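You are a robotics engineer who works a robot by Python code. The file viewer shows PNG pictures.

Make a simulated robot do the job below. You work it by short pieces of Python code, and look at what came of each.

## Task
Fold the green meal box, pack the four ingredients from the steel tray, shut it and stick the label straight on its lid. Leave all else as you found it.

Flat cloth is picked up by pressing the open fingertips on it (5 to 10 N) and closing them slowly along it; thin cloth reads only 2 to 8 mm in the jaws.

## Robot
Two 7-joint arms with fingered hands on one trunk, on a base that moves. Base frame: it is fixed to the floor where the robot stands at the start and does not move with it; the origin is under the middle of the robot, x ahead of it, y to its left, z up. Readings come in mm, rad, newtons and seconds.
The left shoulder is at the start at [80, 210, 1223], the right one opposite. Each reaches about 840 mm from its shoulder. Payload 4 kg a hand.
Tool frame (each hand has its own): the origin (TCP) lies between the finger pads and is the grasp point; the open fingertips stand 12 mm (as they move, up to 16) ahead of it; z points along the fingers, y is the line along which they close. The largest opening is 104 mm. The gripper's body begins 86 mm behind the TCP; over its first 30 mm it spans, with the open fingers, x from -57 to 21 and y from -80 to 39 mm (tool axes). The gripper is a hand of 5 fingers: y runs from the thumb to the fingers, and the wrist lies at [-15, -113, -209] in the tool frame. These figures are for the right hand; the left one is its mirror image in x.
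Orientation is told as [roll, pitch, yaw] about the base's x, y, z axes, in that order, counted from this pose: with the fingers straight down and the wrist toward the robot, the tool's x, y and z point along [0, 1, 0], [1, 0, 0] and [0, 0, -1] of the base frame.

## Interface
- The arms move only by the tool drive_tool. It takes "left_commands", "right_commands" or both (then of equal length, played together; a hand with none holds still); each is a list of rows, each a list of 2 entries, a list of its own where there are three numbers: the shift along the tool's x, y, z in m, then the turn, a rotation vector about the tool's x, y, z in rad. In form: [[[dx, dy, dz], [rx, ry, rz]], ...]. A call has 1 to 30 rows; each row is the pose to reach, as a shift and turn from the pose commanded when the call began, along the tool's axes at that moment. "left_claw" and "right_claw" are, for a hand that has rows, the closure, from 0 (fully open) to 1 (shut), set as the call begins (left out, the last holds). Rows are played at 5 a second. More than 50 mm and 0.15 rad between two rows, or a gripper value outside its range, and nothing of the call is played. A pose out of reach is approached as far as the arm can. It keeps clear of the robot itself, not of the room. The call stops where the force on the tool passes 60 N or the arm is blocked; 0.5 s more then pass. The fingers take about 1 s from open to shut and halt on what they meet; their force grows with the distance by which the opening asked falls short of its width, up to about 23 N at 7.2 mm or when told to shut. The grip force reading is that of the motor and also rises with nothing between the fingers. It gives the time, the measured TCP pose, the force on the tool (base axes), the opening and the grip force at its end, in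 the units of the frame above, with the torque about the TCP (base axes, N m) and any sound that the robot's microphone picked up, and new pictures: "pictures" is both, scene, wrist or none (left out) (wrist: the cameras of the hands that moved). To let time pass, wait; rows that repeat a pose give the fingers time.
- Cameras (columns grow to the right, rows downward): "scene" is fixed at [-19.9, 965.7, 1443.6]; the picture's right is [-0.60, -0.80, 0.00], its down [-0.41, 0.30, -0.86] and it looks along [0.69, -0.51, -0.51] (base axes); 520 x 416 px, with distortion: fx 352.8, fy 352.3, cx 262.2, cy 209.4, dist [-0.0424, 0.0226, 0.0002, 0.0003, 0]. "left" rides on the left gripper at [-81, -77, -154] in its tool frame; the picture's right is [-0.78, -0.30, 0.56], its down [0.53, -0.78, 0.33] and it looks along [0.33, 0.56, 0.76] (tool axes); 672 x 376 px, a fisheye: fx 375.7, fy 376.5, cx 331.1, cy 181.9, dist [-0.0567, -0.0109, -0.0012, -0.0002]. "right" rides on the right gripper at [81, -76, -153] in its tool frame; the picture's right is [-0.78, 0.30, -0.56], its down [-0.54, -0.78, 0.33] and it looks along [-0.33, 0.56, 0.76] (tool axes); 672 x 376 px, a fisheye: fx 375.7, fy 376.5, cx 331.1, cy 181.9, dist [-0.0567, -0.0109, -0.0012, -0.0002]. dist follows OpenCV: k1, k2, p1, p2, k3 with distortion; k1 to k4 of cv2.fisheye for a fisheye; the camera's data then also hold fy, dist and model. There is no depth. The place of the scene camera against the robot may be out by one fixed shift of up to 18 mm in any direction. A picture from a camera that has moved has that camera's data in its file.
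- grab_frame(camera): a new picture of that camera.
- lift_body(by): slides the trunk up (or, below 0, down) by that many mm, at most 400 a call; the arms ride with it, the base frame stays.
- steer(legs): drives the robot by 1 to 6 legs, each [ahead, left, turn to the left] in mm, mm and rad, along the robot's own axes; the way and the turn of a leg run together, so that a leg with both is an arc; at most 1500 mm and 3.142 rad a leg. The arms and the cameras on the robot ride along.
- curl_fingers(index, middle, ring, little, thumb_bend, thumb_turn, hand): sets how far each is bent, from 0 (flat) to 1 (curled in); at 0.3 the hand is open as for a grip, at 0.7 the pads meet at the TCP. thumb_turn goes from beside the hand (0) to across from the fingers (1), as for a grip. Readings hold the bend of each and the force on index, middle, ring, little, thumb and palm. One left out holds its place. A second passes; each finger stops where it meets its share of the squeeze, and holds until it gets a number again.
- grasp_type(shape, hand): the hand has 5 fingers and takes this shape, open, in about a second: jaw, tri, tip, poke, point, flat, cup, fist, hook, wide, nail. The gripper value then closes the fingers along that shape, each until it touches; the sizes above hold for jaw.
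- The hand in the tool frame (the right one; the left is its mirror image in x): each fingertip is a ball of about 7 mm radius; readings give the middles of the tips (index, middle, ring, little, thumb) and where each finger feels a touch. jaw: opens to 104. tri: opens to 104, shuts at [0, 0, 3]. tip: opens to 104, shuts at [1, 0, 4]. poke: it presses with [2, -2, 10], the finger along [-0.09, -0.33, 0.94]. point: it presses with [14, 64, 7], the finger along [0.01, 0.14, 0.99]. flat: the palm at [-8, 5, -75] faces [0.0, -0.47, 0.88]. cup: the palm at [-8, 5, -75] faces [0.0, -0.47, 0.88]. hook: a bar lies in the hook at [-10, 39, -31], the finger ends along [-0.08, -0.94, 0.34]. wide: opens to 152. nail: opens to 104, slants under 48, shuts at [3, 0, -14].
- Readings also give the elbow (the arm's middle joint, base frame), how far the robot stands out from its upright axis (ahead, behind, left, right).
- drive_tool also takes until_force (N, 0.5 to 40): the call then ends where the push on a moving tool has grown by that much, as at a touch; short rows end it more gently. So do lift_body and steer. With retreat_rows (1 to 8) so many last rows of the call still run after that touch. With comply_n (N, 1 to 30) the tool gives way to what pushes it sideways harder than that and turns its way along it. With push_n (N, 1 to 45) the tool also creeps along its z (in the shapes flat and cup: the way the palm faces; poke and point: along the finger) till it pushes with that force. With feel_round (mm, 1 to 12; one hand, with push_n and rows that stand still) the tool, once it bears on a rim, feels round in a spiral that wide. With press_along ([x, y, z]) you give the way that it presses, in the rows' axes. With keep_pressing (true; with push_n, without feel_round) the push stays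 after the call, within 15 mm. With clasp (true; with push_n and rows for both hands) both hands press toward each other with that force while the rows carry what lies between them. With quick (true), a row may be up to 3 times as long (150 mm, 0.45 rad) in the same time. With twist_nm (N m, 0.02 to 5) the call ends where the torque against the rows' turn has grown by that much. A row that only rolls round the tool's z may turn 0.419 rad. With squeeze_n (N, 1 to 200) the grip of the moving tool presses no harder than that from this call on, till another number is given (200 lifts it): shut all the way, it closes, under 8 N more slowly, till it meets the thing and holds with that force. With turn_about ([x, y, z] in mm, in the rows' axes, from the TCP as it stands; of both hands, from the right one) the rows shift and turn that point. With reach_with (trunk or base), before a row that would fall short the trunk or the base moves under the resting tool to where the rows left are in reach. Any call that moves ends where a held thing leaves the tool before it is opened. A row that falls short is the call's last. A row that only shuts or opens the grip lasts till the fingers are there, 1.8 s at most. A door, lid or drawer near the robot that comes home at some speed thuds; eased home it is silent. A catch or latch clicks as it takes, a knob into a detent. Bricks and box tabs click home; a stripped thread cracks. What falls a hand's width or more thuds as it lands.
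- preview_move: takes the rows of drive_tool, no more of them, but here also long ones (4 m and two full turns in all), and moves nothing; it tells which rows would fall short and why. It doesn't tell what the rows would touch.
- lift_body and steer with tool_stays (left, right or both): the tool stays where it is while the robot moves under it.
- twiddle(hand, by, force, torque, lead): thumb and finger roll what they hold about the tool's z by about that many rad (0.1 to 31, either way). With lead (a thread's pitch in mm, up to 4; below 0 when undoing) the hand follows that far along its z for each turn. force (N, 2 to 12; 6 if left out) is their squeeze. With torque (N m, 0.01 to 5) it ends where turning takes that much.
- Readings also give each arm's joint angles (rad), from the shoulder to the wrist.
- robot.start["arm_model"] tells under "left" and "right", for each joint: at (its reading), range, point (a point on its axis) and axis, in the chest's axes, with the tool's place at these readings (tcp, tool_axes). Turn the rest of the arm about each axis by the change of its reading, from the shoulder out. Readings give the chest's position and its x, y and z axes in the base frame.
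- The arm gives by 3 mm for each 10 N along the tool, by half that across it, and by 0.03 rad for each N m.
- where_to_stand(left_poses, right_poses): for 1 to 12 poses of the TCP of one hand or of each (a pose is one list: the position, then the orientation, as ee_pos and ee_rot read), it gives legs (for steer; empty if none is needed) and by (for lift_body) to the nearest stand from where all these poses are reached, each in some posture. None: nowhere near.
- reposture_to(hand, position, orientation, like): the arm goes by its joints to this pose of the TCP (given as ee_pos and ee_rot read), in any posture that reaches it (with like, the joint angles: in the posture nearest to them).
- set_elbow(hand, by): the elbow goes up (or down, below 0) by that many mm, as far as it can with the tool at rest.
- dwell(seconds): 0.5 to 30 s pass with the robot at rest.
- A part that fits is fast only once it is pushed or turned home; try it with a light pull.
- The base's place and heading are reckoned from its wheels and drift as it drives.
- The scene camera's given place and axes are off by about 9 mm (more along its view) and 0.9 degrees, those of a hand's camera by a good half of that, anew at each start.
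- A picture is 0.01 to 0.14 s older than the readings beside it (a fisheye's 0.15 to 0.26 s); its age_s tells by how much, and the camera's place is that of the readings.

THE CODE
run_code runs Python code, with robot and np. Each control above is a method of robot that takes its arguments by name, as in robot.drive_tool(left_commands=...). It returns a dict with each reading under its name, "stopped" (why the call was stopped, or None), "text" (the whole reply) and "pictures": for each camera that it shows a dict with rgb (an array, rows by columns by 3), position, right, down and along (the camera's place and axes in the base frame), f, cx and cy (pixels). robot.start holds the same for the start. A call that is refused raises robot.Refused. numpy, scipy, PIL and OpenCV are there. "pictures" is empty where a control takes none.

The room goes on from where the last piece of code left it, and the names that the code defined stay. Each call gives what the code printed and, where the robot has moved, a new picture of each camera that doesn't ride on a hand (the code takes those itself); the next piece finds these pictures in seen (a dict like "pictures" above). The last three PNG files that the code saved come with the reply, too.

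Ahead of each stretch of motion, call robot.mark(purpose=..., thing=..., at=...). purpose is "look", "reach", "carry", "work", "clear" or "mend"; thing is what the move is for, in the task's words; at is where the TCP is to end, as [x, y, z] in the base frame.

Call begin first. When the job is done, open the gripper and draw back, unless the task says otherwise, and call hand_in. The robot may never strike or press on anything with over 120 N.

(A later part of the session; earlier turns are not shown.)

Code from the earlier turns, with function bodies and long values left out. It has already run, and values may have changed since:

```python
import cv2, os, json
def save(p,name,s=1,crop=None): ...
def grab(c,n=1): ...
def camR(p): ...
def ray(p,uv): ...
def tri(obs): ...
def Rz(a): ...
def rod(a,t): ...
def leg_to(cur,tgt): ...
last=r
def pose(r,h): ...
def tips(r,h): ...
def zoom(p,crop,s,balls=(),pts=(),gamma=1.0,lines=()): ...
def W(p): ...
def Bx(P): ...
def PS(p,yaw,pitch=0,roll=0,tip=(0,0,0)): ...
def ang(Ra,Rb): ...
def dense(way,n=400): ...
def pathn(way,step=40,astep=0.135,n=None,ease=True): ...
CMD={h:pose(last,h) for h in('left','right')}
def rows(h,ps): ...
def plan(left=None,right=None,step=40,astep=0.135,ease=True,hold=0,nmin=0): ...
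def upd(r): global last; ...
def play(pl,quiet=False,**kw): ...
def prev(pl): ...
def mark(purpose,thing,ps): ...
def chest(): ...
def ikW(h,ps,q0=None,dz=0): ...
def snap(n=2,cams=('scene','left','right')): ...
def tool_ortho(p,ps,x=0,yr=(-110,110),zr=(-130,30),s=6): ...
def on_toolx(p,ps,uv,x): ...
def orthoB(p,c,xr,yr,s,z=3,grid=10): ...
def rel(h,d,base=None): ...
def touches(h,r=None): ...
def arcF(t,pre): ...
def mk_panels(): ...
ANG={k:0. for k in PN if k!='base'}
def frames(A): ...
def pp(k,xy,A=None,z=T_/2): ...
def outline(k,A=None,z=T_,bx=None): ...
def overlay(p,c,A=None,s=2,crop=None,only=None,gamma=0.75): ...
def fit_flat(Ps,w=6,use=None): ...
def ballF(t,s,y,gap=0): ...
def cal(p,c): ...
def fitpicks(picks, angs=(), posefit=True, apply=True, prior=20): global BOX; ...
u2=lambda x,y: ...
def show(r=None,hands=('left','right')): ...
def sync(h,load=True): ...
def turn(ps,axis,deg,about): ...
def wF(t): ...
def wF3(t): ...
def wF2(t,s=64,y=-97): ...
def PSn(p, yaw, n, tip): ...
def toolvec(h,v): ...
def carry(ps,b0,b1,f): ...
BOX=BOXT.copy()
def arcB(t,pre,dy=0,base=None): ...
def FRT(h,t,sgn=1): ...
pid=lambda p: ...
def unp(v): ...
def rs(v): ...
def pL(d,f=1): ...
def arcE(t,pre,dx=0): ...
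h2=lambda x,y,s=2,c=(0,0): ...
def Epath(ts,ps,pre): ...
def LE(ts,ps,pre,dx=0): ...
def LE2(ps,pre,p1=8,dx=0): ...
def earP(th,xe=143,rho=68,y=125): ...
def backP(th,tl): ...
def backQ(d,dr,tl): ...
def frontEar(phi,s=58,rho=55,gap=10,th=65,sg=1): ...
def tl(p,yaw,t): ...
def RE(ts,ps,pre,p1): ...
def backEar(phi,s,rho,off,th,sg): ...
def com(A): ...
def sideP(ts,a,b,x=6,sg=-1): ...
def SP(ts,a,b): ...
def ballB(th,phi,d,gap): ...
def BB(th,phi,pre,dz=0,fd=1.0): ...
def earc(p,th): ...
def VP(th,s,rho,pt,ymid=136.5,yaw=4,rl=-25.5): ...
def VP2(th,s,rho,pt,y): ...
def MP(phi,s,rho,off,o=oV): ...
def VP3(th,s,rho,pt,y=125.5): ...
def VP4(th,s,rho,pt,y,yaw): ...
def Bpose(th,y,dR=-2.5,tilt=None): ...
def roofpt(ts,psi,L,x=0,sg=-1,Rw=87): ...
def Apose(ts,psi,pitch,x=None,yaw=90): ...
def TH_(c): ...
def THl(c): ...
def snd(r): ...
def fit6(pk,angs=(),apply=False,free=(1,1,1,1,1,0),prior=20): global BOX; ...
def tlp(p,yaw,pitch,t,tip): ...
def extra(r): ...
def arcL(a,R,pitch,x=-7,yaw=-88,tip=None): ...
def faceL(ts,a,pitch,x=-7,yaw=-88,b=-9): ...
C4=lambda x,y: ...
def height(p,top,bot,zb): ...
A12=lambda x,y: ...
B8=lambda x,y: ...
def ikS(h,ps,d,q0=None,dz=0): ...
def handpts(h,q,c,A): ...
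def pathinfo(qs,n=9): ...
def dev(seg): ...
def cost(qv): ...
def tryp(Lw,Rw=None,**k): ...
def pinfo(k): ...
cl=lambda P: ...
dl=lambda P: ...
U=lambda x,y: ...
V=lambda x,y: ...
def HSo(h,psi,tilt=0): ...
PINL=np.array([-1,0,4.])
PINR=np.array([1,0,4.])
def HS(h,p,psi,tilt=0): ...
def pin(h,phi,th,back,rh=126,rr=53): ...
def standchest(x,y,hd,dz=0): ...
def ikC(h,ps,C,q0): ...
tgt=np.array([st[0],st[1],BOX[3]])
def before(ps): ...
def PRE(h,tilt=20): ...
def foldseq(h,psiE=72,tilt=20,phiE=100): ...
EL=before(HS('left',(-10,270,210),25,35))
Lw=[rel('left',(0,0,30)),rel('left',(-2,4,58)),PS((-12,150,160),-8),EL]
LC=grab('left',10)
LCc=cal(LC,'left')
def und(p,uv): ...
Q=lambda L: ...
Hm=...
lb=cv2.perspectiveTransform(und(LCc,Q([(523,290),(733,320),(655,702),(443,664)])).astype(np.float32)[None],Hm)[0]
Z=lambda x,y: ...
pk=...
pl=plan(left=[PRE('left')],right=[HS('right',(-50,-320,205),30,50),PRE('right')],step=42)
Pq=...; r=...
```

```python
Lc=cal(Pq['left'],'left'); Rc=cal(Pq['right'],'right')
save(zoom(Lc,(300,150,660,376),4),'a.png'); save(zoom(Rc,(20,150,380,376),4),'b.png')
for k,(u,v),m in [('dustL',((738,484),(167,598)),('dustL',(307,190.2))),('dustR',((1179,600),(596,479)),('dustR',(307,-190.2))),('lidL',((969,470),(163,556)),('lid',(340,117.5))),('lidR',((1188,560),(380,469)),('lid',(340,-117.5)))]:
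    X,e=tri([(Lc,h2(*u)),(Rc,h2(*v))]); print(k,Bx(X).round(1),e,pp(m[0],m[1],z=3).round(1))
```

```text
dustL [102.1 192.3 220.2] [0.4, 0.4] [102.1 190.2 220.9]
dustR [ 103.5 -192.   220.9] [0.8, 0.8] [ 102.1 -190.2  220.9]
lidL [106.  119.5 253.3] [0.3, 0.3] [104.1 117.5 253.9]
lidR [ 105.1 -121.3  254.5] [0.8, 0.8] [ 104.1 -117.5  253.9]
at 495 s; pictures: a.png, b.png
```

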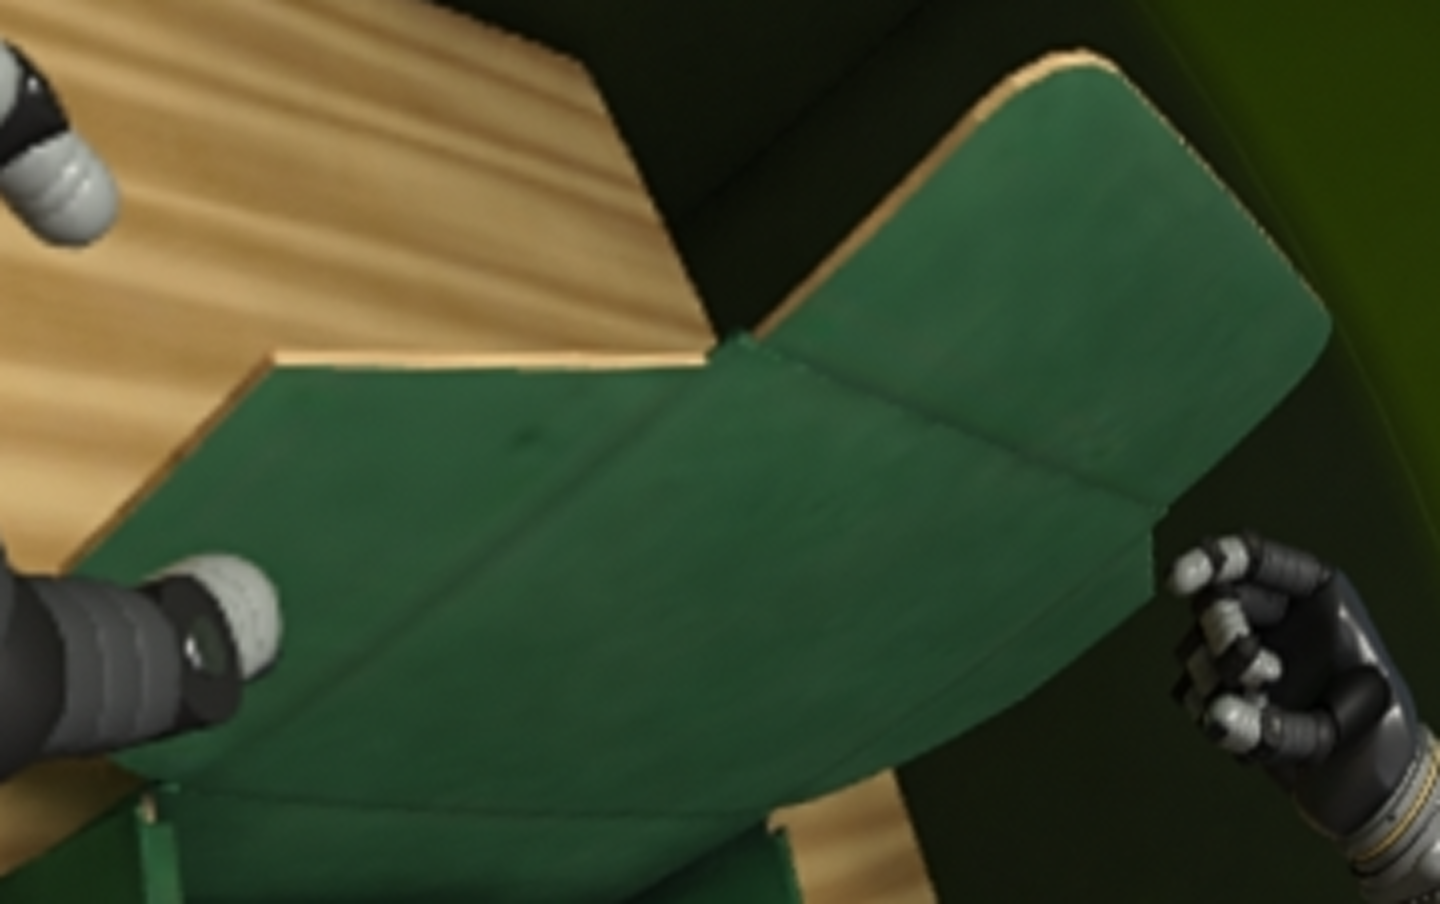

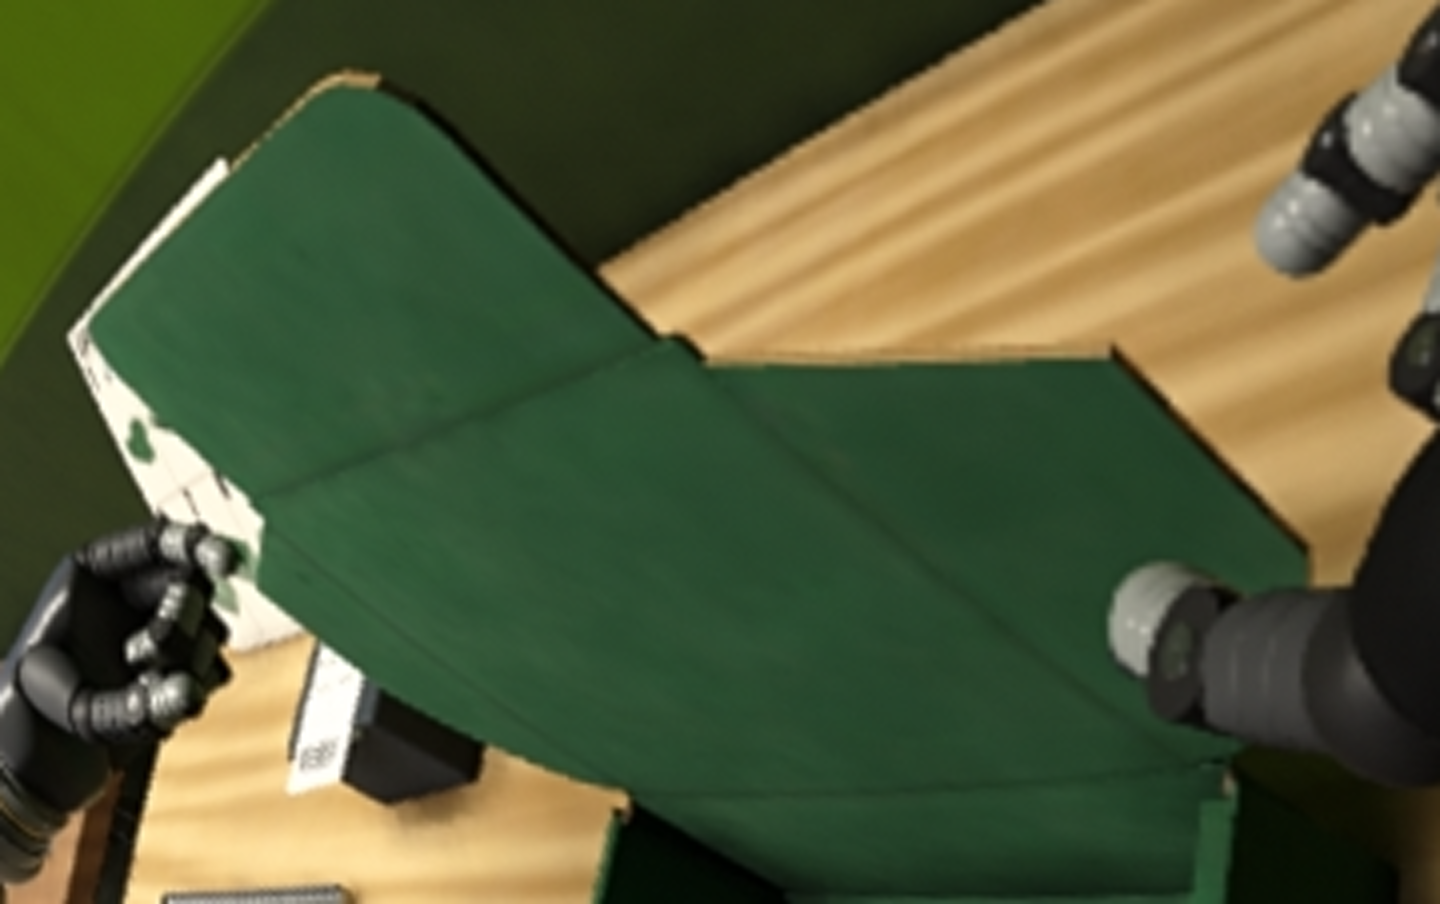

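```python
def offs(h): return CMD[h][0]-pose(last,h)[0]
def addo(ps,o): return (ps[0]+o,ps[1])
GP={h:HS(h,(104,171*s,209),15,20) for h,s in (('left',1),('right',-1))}
pl=plan(left=[addo(GP['left'],offs('left')*0.5)],right=[addo(GP['right'],offs('right')*0.5)],step=20)
mark('reach','side flaps of the lid',GP['left'])
r=play(pl,left_claw=0.68,right_claw=0.68); extra(r)
Pq=snap(2,('left','right'))
save(zoom(cal(Pq['left'],'left'),(230,130,480,376),4,balls=tips(last,'left')[[0,4]],lines=[outline('dustL',None)]),'a.png'); save(zoom(cal(Pq['right'],'right'),(190,130,440,376),4,balls=tips(last,'right')[[0,4]],lines=[outline('dustR',None)]),'b.png')
```

```text
t 495.8 stopped None []
  left tcp [103.5 174.7 210.8] ypr [ 15.3   0.2 -69.8] err [-0.4 -1.   0.4] F [-0.7 -0.3 -0.3] open 34.9 ff [0.0, 0.0, 0.0, 0.0, 0.1, 0.0]
     tips [[127.9, 177.5, 209.5], [88.0, 218.7, 218.5], [81.4, 230.4, 206.1], [77.3, 239.8, 197.2], [79.9, 165.2, 209.4]] q [0.447, 0.51, -0.185, 1.417, 1.107, -1.072, 0.379] elbow [-324.  271.  152.]
  right tcp [ 101.  -175.8  209. ] ypr [-14.9  -0.1  70.1] err [-3.3  0.  -1. ] F [-0.2  0.2 -0.7] open 30.6 ff [0.0, 0.1, 0.0, 0.0, 0.1, 0.0]
     tips [[124.7, -178.4, 208.4], [84.3, -220.8, 216.8], [79.2, -232.6, 204.4], [75.2, -243.3, 195.0], [78.6, -167.2, 207.5]] q [0.876, 0.62, -0.817, 1.424, 1.353, -0.852, 0.456] elbow [-348. -344.  168.]
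[]
at 496 s; pictures: scene, a.png, b.png
```

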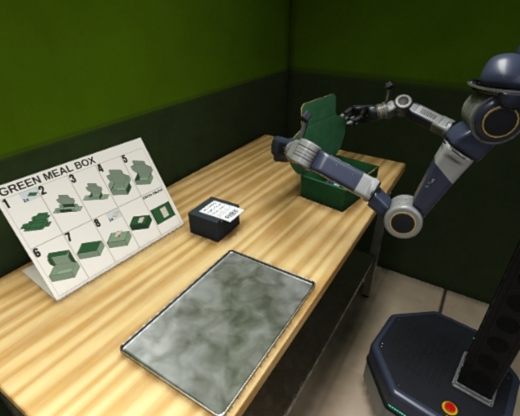

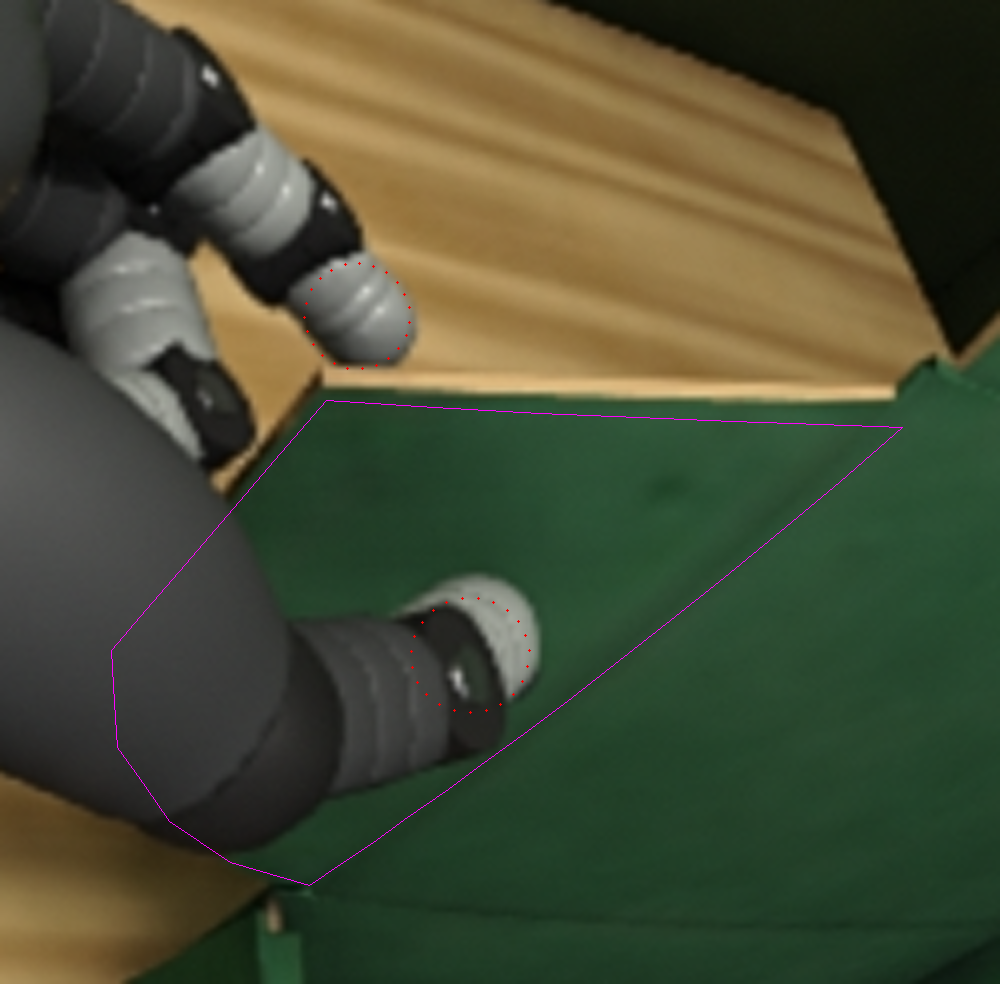

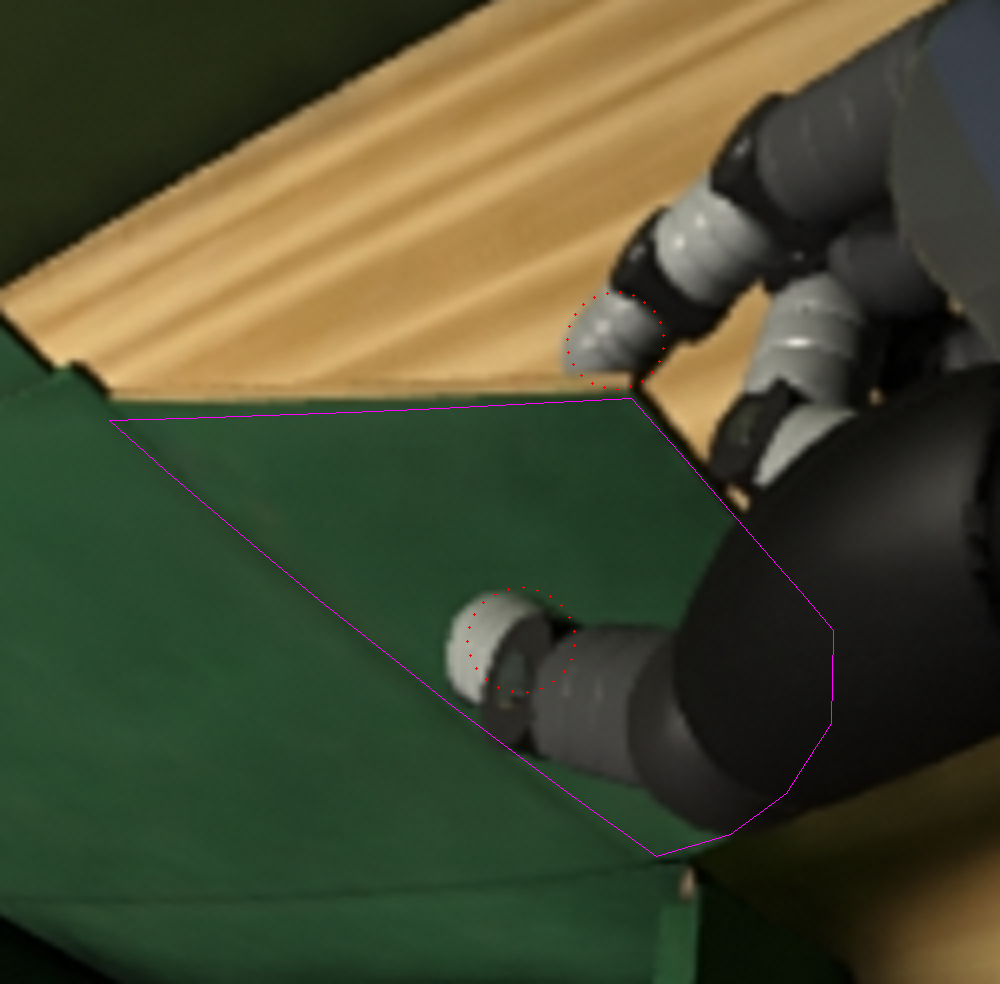

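```python
pl={'left':[rel('left',(0.5,0,0))]*5,'right':[rel('right',(2.5,0,0))]*5}
r=play(pl,left_claw=1.0,right_claw=1.0,squeeze_n=10); extra(r); print(r['left_fingertips'],r['right_fingertips'])
Pq=snap(2,('left','right'))
save(zoom(cal(Pq['left'],'left'),(230,130,480,376),4,balls=tips(last,'left')[[0,4]],lines=[outline('dustL',None)]),'a.png'); save(zoom(cal(Pq['right'],'right'),(190,130,440,376),4,balls=tips(last,'right')[[0,4]],lines=[outline('dustR',None)]),'b.png')
```

```text
t 497.3 stopped None []
  left tcp [103.7 175.1 210.3] ypr [ 15.3   0.3 -69.8] err [-0.7 -0.6 -0.1] F [-0.8 -0.2 -0.3] open 3.3 ff [0.2, 0.0, 0.1, 0.0, 0.1, 0.0]
     tips [[112.4, 173.0, 209.9], [88.2, 219.2, 218.0], [81.6, 230.9, 205.6], [77.5, 240.2, 196.6], [94.6, 169.7, 209.6]] q [0.449, 0.511, -0.185, 1.415, 1.108, -1.072, 0.375] elbow [-324.  271.  152.]
     mean F [-0.19  0.09  0.06]
  right tcp [ 105.2 -174.4  209.7] ypr [-14.7  -0.1  69.8] err [-1.5  1.4 -0.3] F [-0.4  0.3  1.3] open 0.0 ff [6.0, 0.0, 0.0, 0.0, 6.1, 0.0]
     tips [[109.8, -171.5, 210.2], [89.8, -219.9, 217.8], [83.0, -231.4, 204.7], [79.2, -240.5, 197.4], [96.0, -169.0, 209.2]] q [0.864, 0.63, -0.812, 1.41, 1.358, -0.848, 0.456] elbow [-344. -343.  170.]
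     mean F [-0.01 -0.27  0.03]
   touches right [(0, [104.6, -170.5, 210.9], 'off', [-5.2, 1.0, 0.7]), (4, [103.1, -170.4, 208.2], 'off', [7.1, -1.3, -0.9])]
[]
[[-1.2, 7.8, 4.2], [8.9, -3.4, -46.4], [25.0, -6.6, -54.3], [36.9, -8.1, -60.7], [-0.3, -10.2, 2.9]] [[1.9, 3.7, 3.6], [-8.9, -3.4, -47.7], [-25.6, -7.1, -55.3], [-35.8, -8.4, -62.0], [0.5, -10.3, 2.9]]
at 497 s; pictures: scene, a.png, b.png
```

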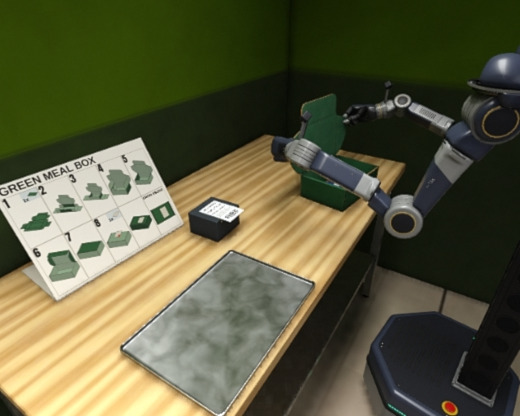

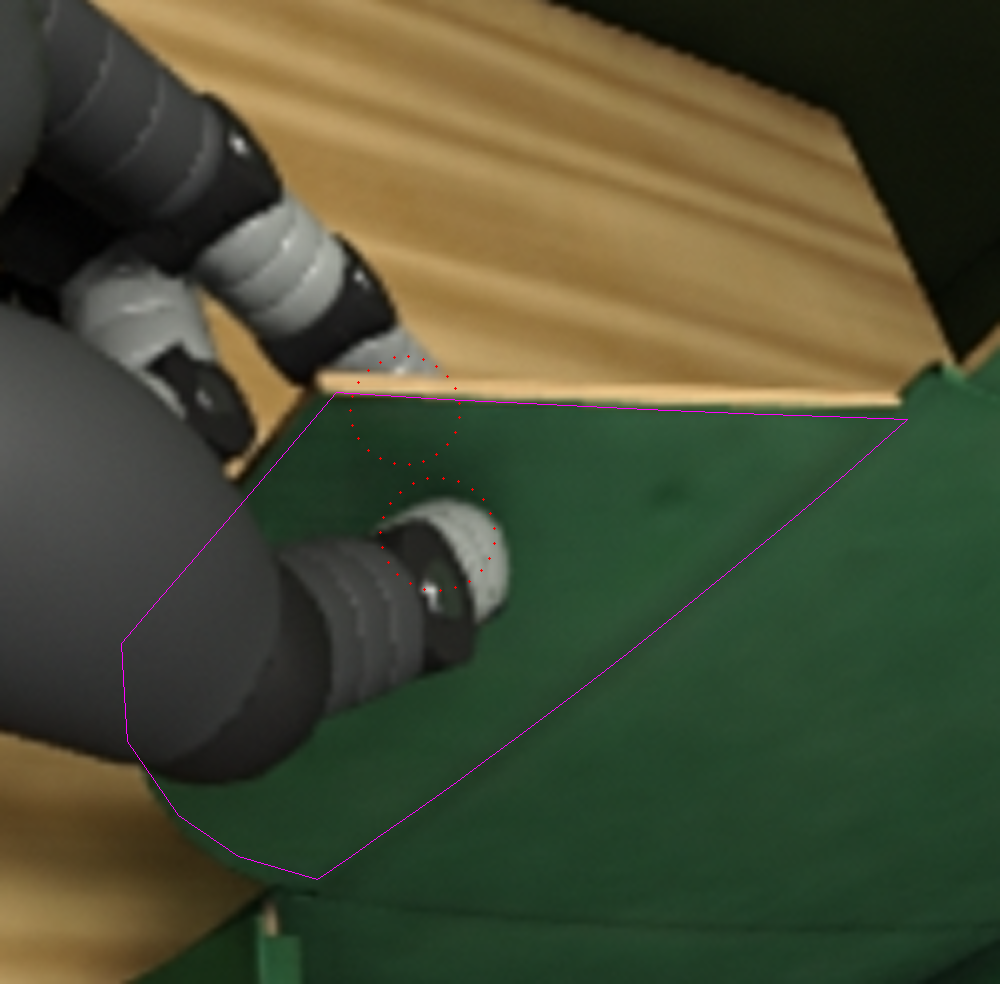

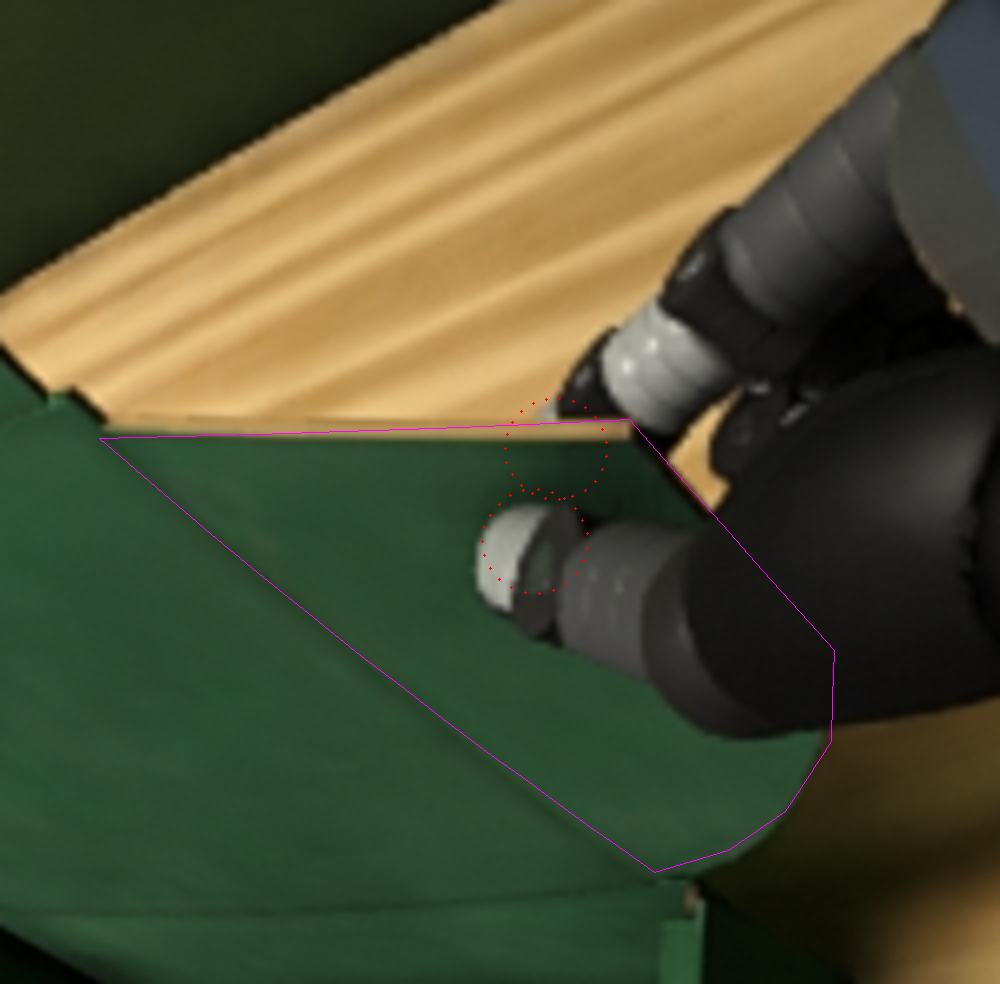

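```python
r=upd(robot.dwell(seconds=0.5)); print(r['left_finger forces'],r['right_finger forces'],r['left_fingertips'][0::4],r['right_fingertips'][0::4])
def pin2(h,phi,th,back,rh=126,rr=54):
    s=1 if h=='left' else -1; return pin(h,phi,th,back,rh,rr)+np.array([0,s*1.0,0])
for h,PN_ in (('left',PINL),('right',PINR)):
    t=np.array(r[h+'_fingertips']); PN_[:]=(t[0]+t[4])/2; print(h,PN_,Bx(pose(r,h)[0]+pose(r,h)[1]@PN_).round(1),pin2(h,0,2.2,84.3).round(1))
O={h:CMD[h][0]-HS(h,pin2(h,0,2.2,84.3),15,20)[0] for h in ('left','right')}; print({h:(Rz(-BOX[3])@o).round(1) for h,o in O.items()})
fr=[(6,24),(15,34),(30,46),(45,55),(60,62),(75,67),(88,70),(100,72)]
FW={h:[addo(HS(h,pin2(h,ph,2.2,84.3+ph*0.02),ps,20),O[h]) for ph,ps in fr] for h in ('left','right')}
pl=plan(left=FW['left'],right=FW['right'],step=9,astep=0.085); r2=prev(pl)
if r2['text'].startswith('every') and min(r['left_finger forces'][0],r['right_finger forces'][0])>4:
    mark('work','side flaps of the lid',FW['left'][-1])
    r=play(pl,until_force=15); extra(r)
    ANG.update({'dustL':100,'dustR':100,'back':86.3})
    Pq=snap(2); save(overlay(Pq['left'],'left',only=['dustL','dustR','lid','base','topL','topR']),'a.png'); save(overlay(Pq['right'],'right',only=['dustL','dustR','lid','base','topL','topR']),'b.png'); save(overlay(Pq['scene'],'scene',s=4,crop=(230,80,450,270),only=['dustL','dustR','lid','base']),'c.png')
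```

```text
[6.6, 0.1, 0.0, 0.0, 6.9, 0.1] [9.7, 0.0, 0.0, 0.0, 9.7, 0.0] [[-2.1, 4.4, 3.6], [-0.3, -9.2, 2.9]] [[5.7, 4.6, 3.6], [1.5, -9.0, 3.0]]
left [-1.2  -2.4   3.25] [102.4 171.1 210.1] [102.9 171.  209.9]
right [ 3.6 -2.2  3.3] [ 104.  -169.4  211.3] [ 102.9 -171.   209.9]
{'left': array([0. , 0.7, 0.6]), 'right': array([ 2.8, -0.1,  2.4])}
16 rows: every row is in reach
t 502.6 stopped None []
  left tcp [ 36.5 115.3 212.4] ypr [ 72.7  -0.2 -70.5] err [-3.5  3.6  0.2] F [-0.   4.7 -0.5] open 0.0 ff [14.8, 0.0, 0.0, 0.0, 9.7, 0.0]
     tips [[42.8, 118.8, 211.8], [-19.5, 130.9, 223.7], [-31.9, 132.2, 211.1], [-41.0, 134.0, 201.2], [37.3, 106.4, 213.4]] q [-0.204, 0.166, -0.36, 1.864, -0.96, -1.171, 2.283] elbow [-410.  211.  120.]
   touches left [(0, [42.7, 115.0, 212.5], 'off', [-0.1, -3.9, 0.7]), (4, [32.4, 110.8, 213.8], 'off', [-4.9, 4.4, 0.4])]
  right tcp [  39.1 -112.9  213.7] ypr [-72.6  -0.4  70.2] err [-2.8 -1.8  1.9] F [ 0.8 -5.   0.3] open 0.0 ff [14.5, 0.1, 0.0, 0.1, 9.7, 0.0]
     tips [[45.1, -115.5, 213.2], [-18.6, -128.2, 225.0], [-29.0, -130.6, 212.4], [-38.5, -131.8, 203.2], [40.1, -103.0, 215.4]] q [0.222, 0.229, -0.838, 1.861, -0.902, -1.251, 2.337] elbow [-390. -235.  124.]
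   touches right [(0, [45.7, -112.4, 213.3], 'off', [0.6, 3.0, 0.1]), (4, [35.9, -109.1, 217.2], 'off', [-4.2, -6.1, 1.8])]
[]
at 503 s; pictures: scene, a.png, b.png, c.png
```

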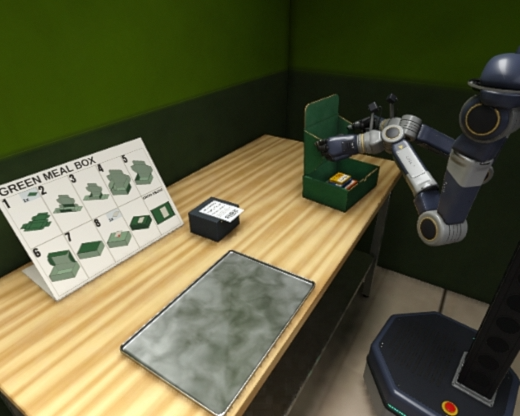

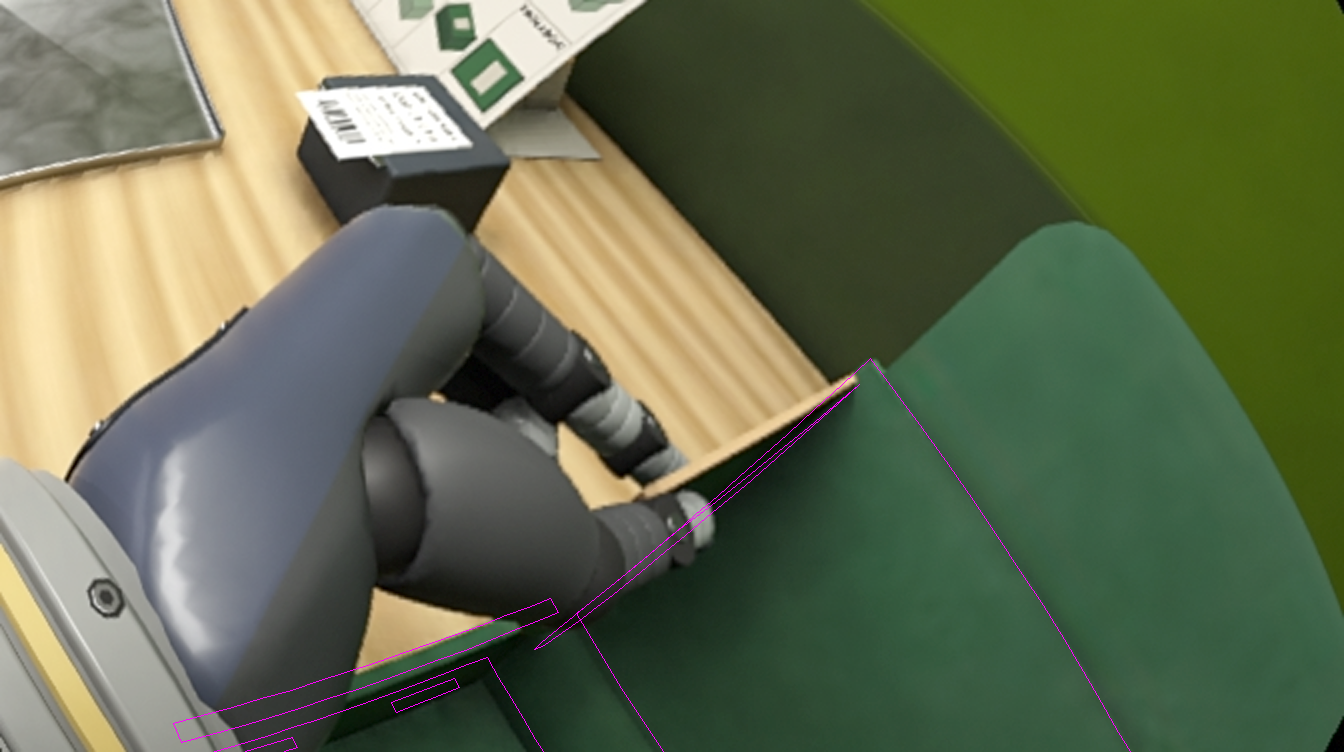

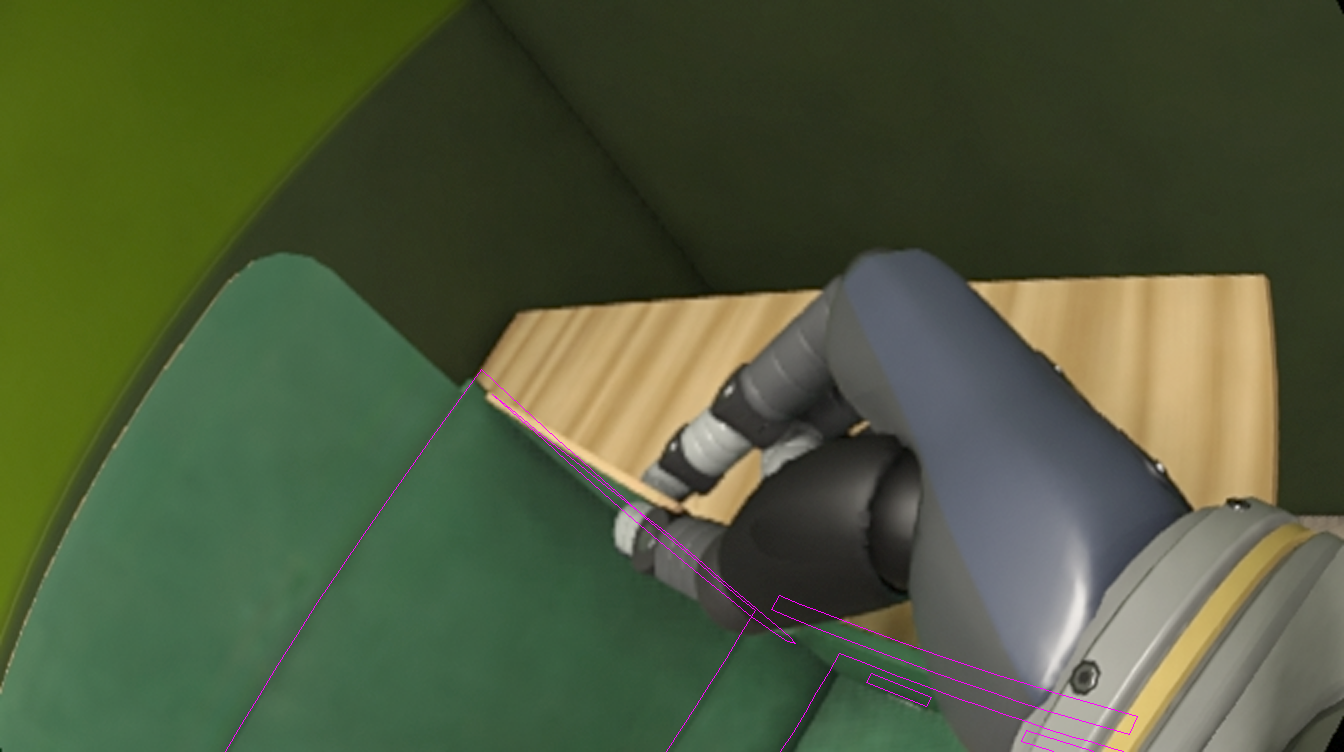

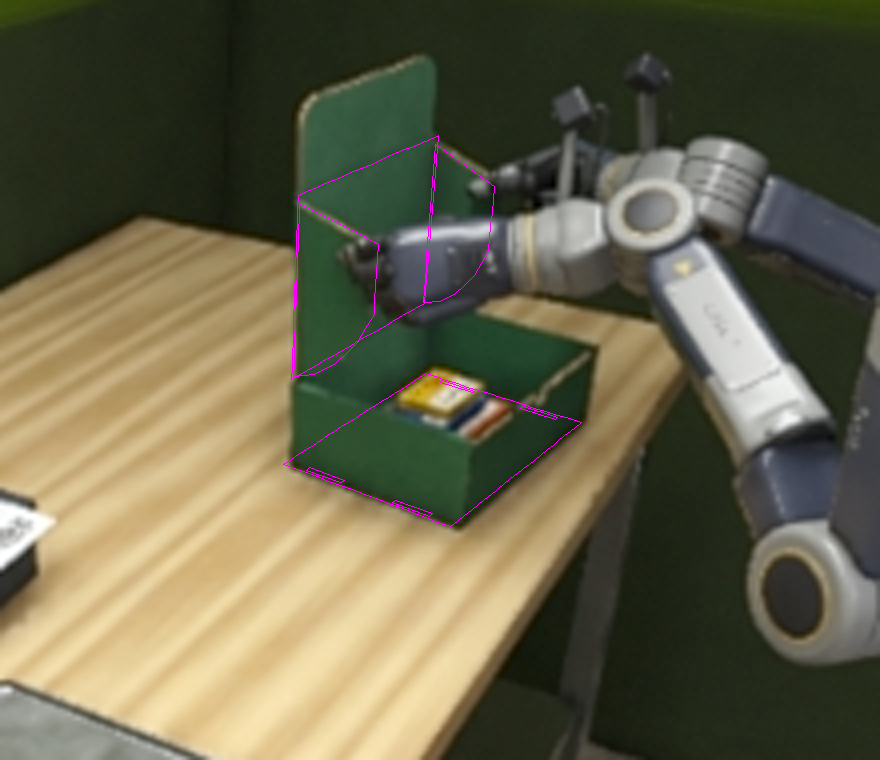

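```python
Pq=snap(5); Lc=cal(Pq['left'],'left'); Rc=cal(Pq['right'],'right'); Sq=cal(Pq['scene'],'scene')
save(zoom(Lc,(160,160,460,376),4,gamma=0.6),'a.png'); save(zoom(Rc,(210,160,510,376),4,gamma=0.6),'b.png'); save(zoom(Sq,(290,85,400,220),8,gamma=0.7),'c.png')
```

```text
at 503 s; pictures: a.png, b.png, c.png
```

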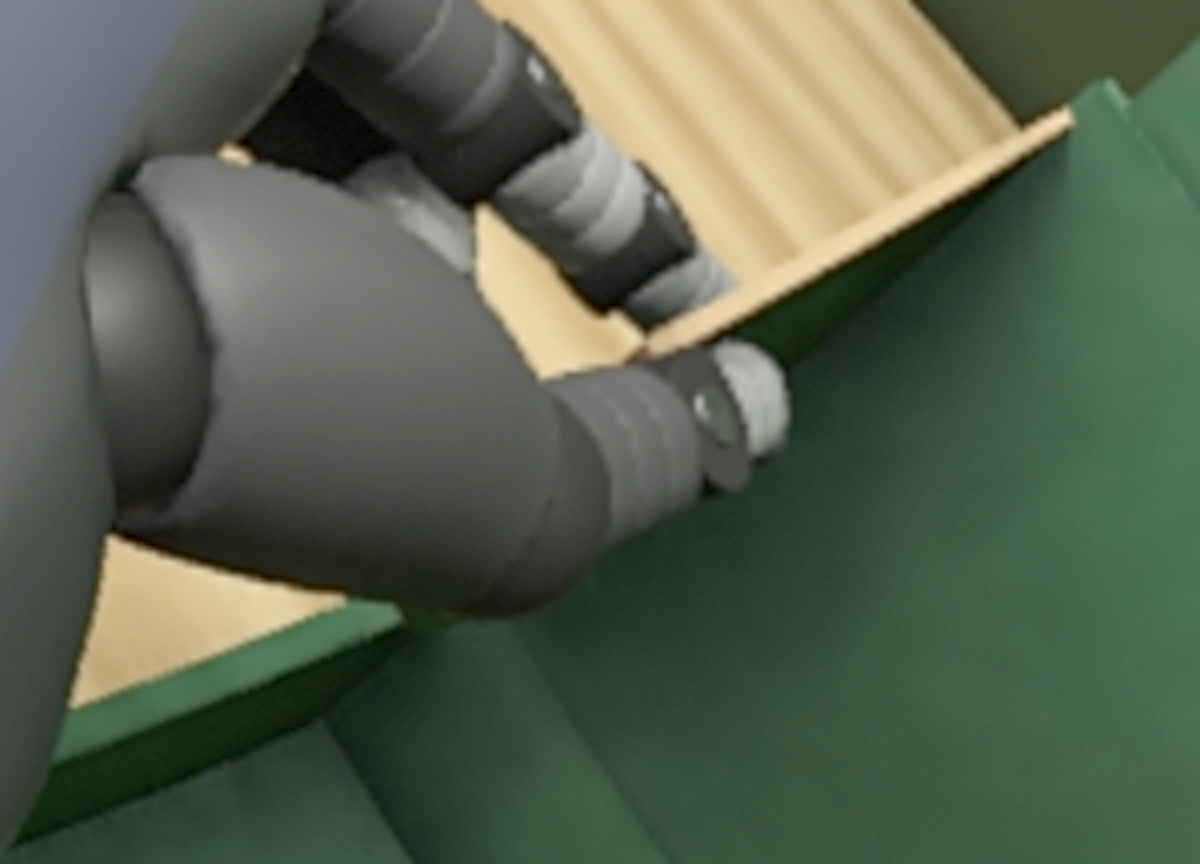

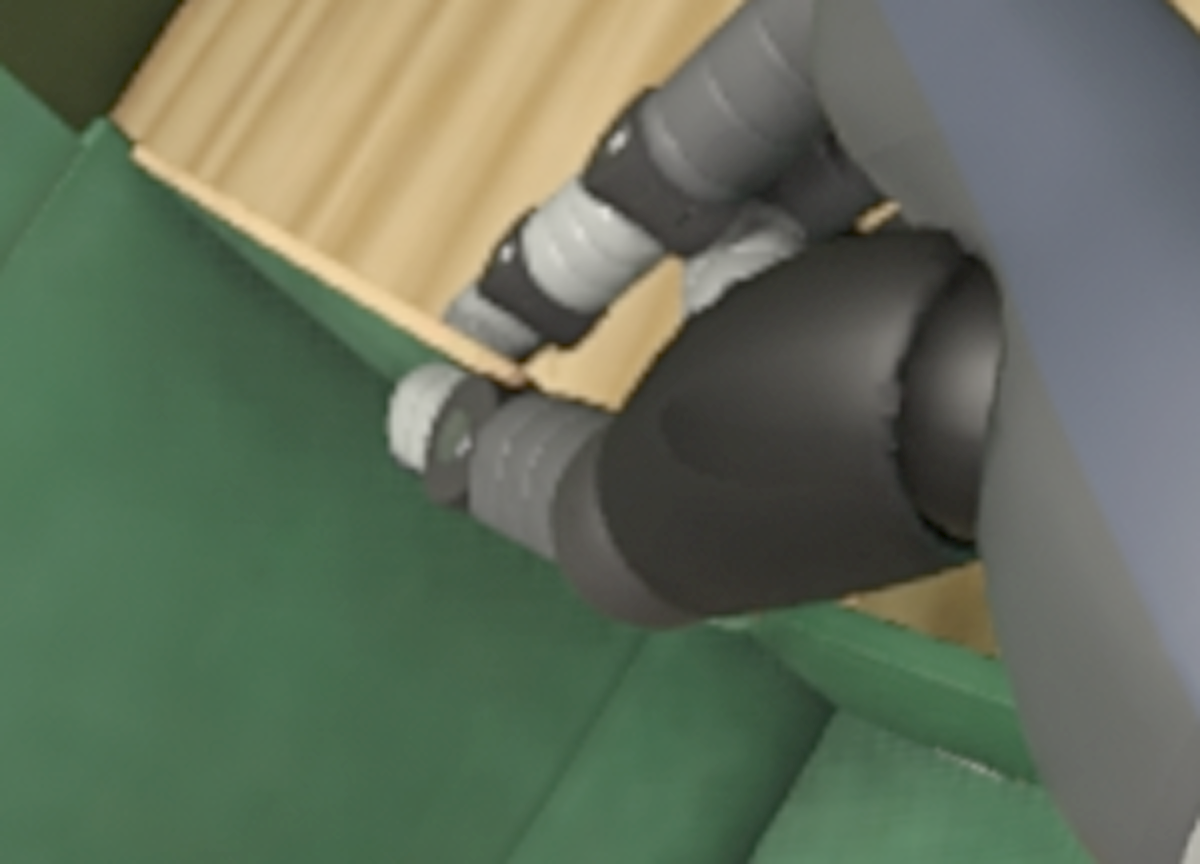

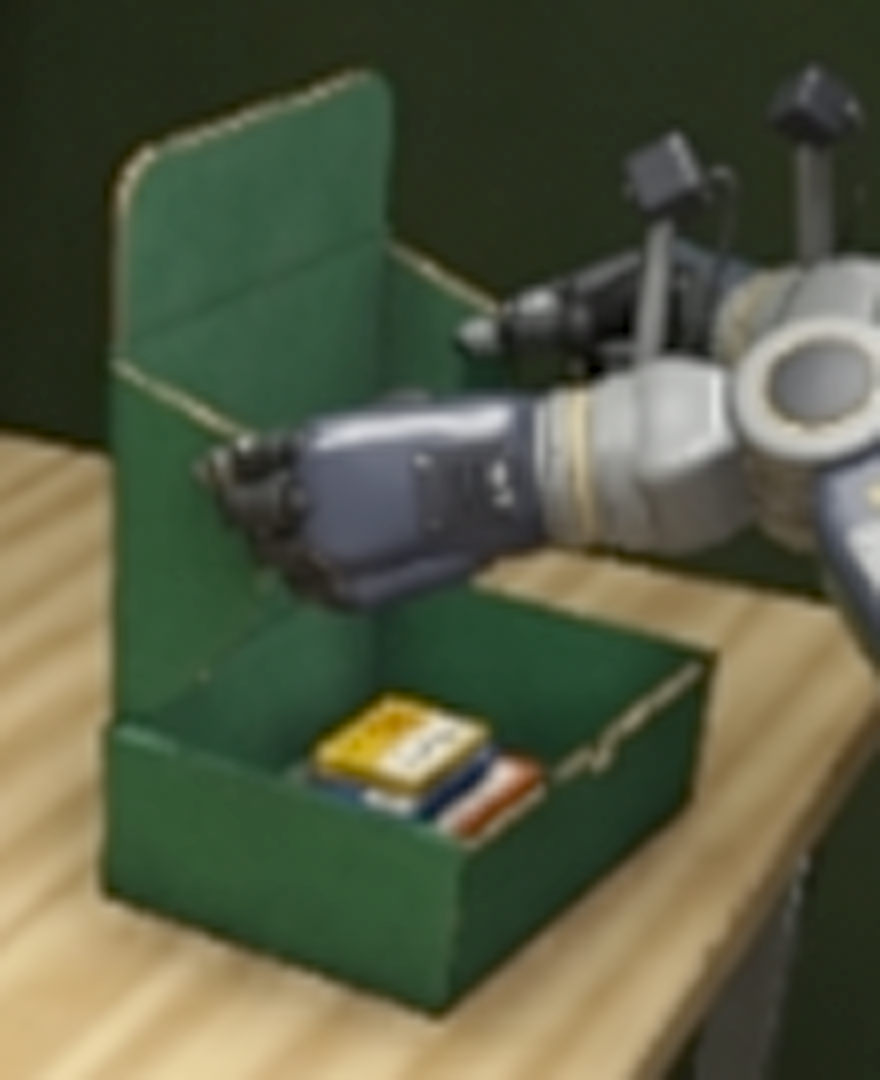

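```python
a_=lambda x,y:h2(x,y,4,(160,160)); b_=lambda x,y:h2(x,y,4,(210,160)); c_=lambda x,y:h2(x,y,8,(290,85))
pk=[('left',Pq['left'],'lid',(340,118.5),3,a_(1108,84)),('left',Pq['left'],'dustL',(307,191),1.5,a_(650,348)),('left',Pq['left'],'dustL',(332,117.5),1.5,a_(1070,118)),('left',Pq['left'],'base',(86,119.5),3,a_(322,716)),
    ('right',Pq['right'],'lid',(340,-118.5),3,b_(106,120)),('right',Pq['right'],'dustR',(307,-191),1.5,b_(514,376)),('right',Pq['right'],'dustR',(332,-117.5),1.5,b_(135,152)),('right',Pq['right'],'base',(86,-119.5),3,b_(836,707)),
    ('scene',Pq['scene'],'base',(87.5,128),0,c_(104,897)),('scene',Pq['scene'],'base',(-87.5,128),0,c_(438,1020)),('scene',Pq['scene'],'base',(-87.5,-128),0,c_(696,806))]
v=fit6(pk,('lid','back','dustL','dustR'),free=(1,1,1,0,0,0))
v=fit6(pk[:8],('lid','back','dustL','dustR'),free=(1,1,1,0,0,0))
```

```text
dx,dy,yaw,roll,pitch,dz [-6.04 -0.11  0.68  0.    0.    0.  ] {'lid': 21.5, 'back': 69.4, 'dustL': 90.5, 'dustR': 93.4} res [3.1 1.  2.  1.4 2.4 0.  1.  1.1 0.7 0.6 1. ]
dx,dy,yaw,roll,pitch,dz [-5.93 -0.02  0.65  0.    0.    0.  ] {'lid': 21.5, 'back': 69.4, 'dustL': 90.6, 'dustR': 93.3} res [3.1 1.1 2.  1.5 2.3 0.1 1.  1. ]
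at 503 s; pictures: none, as the robot has not moved
```

```python
ANG.update({'back':86.3,'lid':2.2,'dustL':91,'dustR':93})
v=fit6(pk,('lid','dustL','dustR'),free=(1,1,1,0,0,0),apply=True)
def pinnow(h,cmd=False):
    p,R=CMD[h] if cmd else pose(last,h); return Bx(p+R@(PINL if h=='left' else PINR))
print(pinnow('left').round(1),pinnow('right').round(1),pinnow('left',1).round(1),pinnow('right',1).round(1),'hinge',pp('back',(170,0)).round(1))
Hg=pp('back',(170,0))
def lidway(h,dths,din,psis,tilts,dxs):
    p=pinnow(h,1); pm=pinnow(h); s=1 if h=='left' else -1; out=[]
    for a,di,ps,tl_,dx in zip(dths,din,psis,tilts,dxs):
        q=Hg+rod(np.array([0,-1.,0]),np.radians(a))@(pm-Hg)+(p-pm)+np.array([dx,-s*di,0]); out.append(HS(h,q,ps,tl_))
    return out
for psi in (72,75,78):
    dths=[2,6,12,20,30,41]; psis=[72+(psi-72)*f for f in (0.4,0.8,1,1,1,1)]; tilts=[20,19.5,18.5,17,15,13]; dxs=[0,-0.5,-2,-3,-4,-4.5]
    Lw=lidway('left',dths,[3,5.5,6,6,6,6],psis,tilts,dxs); Rw_=lidway('right',dths,[2,3.5,4,4,4,4],psis,tilts,dxs)
    pl=plan(left=Lw,right=Rw_,step=10); print(psi,end=' '); prev(pl)
print([Bx(p[0]).round(0).tolist() for p in Lw])
```

```text
dx,dy,yaw,roll,pitch,dz [-5.88 -0.32  0.76  0.    0.    0.  ] {'lid': -0.4, 'dustL': 93.1, 'dustR': 96.2} res [5.9 1.4 1.5 1.3 5.9 0.7 2.4 1.1 0.7 0.5 1. ]
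[ 46.4 111.7 212.4] [  47.  -109.8  216. ] [ 49.8 108.  212.2] [  49.8 -108.   214. ] hinge [92.4  0.  84.3]
72 12 rows: every row is in reach
75 12 rows: every row is in reach
78 12 rows: every row is in reach
[[43.0, 108.0, 211.0], [33.0, 106.0, 207.0], [19.0, 105.0, 200.0], [3.0, 105.0, 189.0], [-15.0, 105.0, 172.0], [-30.0, 105.0, 150.0]]
at 503 s; pictures: scene
```

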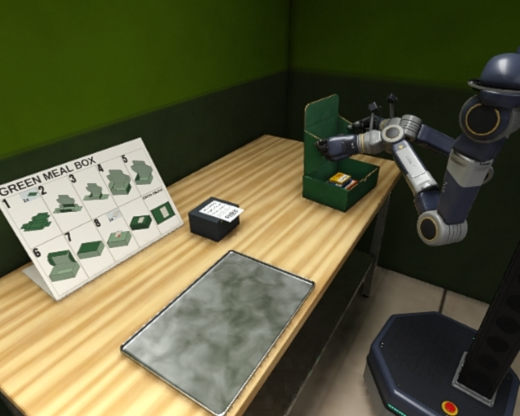

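```python
psi=75
psis=[72+(psi-72)*f for f in (0.4,0.8,1,1,1,1)]
Lw=lidway('left',dths,[3,5,5.5,5.5,5.5,5.5],psis,tilts,dxs); Rw_=lidway('right',dths,[2,3,3.5,3.5,3.5,3.5],psis,tilts,dxs)
pl=plan(left=Lw,right=Rw_,step=10)
mark('work','lid of the meal box',Lw[-1])
r=play(pl,until_force=8); extra(r); snd(r)
ANG.update({'dustL':98,'dustR':99,'back':89,'lid':39})
Pq=snap(3); on=['dustL','dustR','lid','tuck','base','topL','topR']
save(overlay(Pq['left'],'left',only=on),'a.png'); save(overlay(Pq['right'],'right',only=on),'b.png'); save(zoom(cal(Pq['scene'],'scene'),(290,85,400,220),8,gamma=0.7),'c.png')
```

```text
t 507.2 stopped None []
  left tcp [-35.1 106.4 153.3] ypr [ 75.7  -0.3 -77.5] err [-5.   0.7  3.1] F [-0.6  3.1  1.1] open 0.0 ff [13.5, 0.1, 0.0, 0.1, 9.7, 0.1]
     tips [[-28.7, 111.2, 154.8], [-92.7, 119.5, 157.3], [-103.5, 119.7, 143.4], [-111.5, 120.8, 132.4], [-34.6, 97.1, 153.2]] q [-0.297, -0.131, -0.428, 1.819, -1.381, -1.164, 2.786] elbow [-486.  242.  127.]
   touches left [(0, [-28.2, 107.4, 154.1], 'off', [0.5, -3.8, -0.6]), (4, [-39.7, 101.6, 153.7], 'off', [-5.1, 4.5, 0.5])]
  right tcp [ -34.8 -110.1  153.7] ypr [-75.5  -0.2  77.5] err [-1.5 -2.4  4.5] F [-0.4 -4.7  3.2] open 0.0 ff [14.1, 0.1, 0.1, 0.1, 10.3, 0.1]
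     tips [[-27.8, -113.4, 156.1], [-94.0, -122.7, 157.4], [-102.9, -124.1, 143.5], [-111.2, -124.5, 133.2], [-33.7, -100.9, 154.3]] q [0.262, -0.251, -0.813, 1.847, -1.468, -0.949, 2.756] elbow [-525. -192.  132.]
   touches right [(0, [-27.4, -110.2, 156.4], 'off', [0.4, 3.2, 0.3]), (4, [-38.4, -104.8, 154.4], 'off', [-4.7, -3.9, 0.1])]
[]
[]
at 507 s; pictures: scene, a.png, b.png, c.png
```

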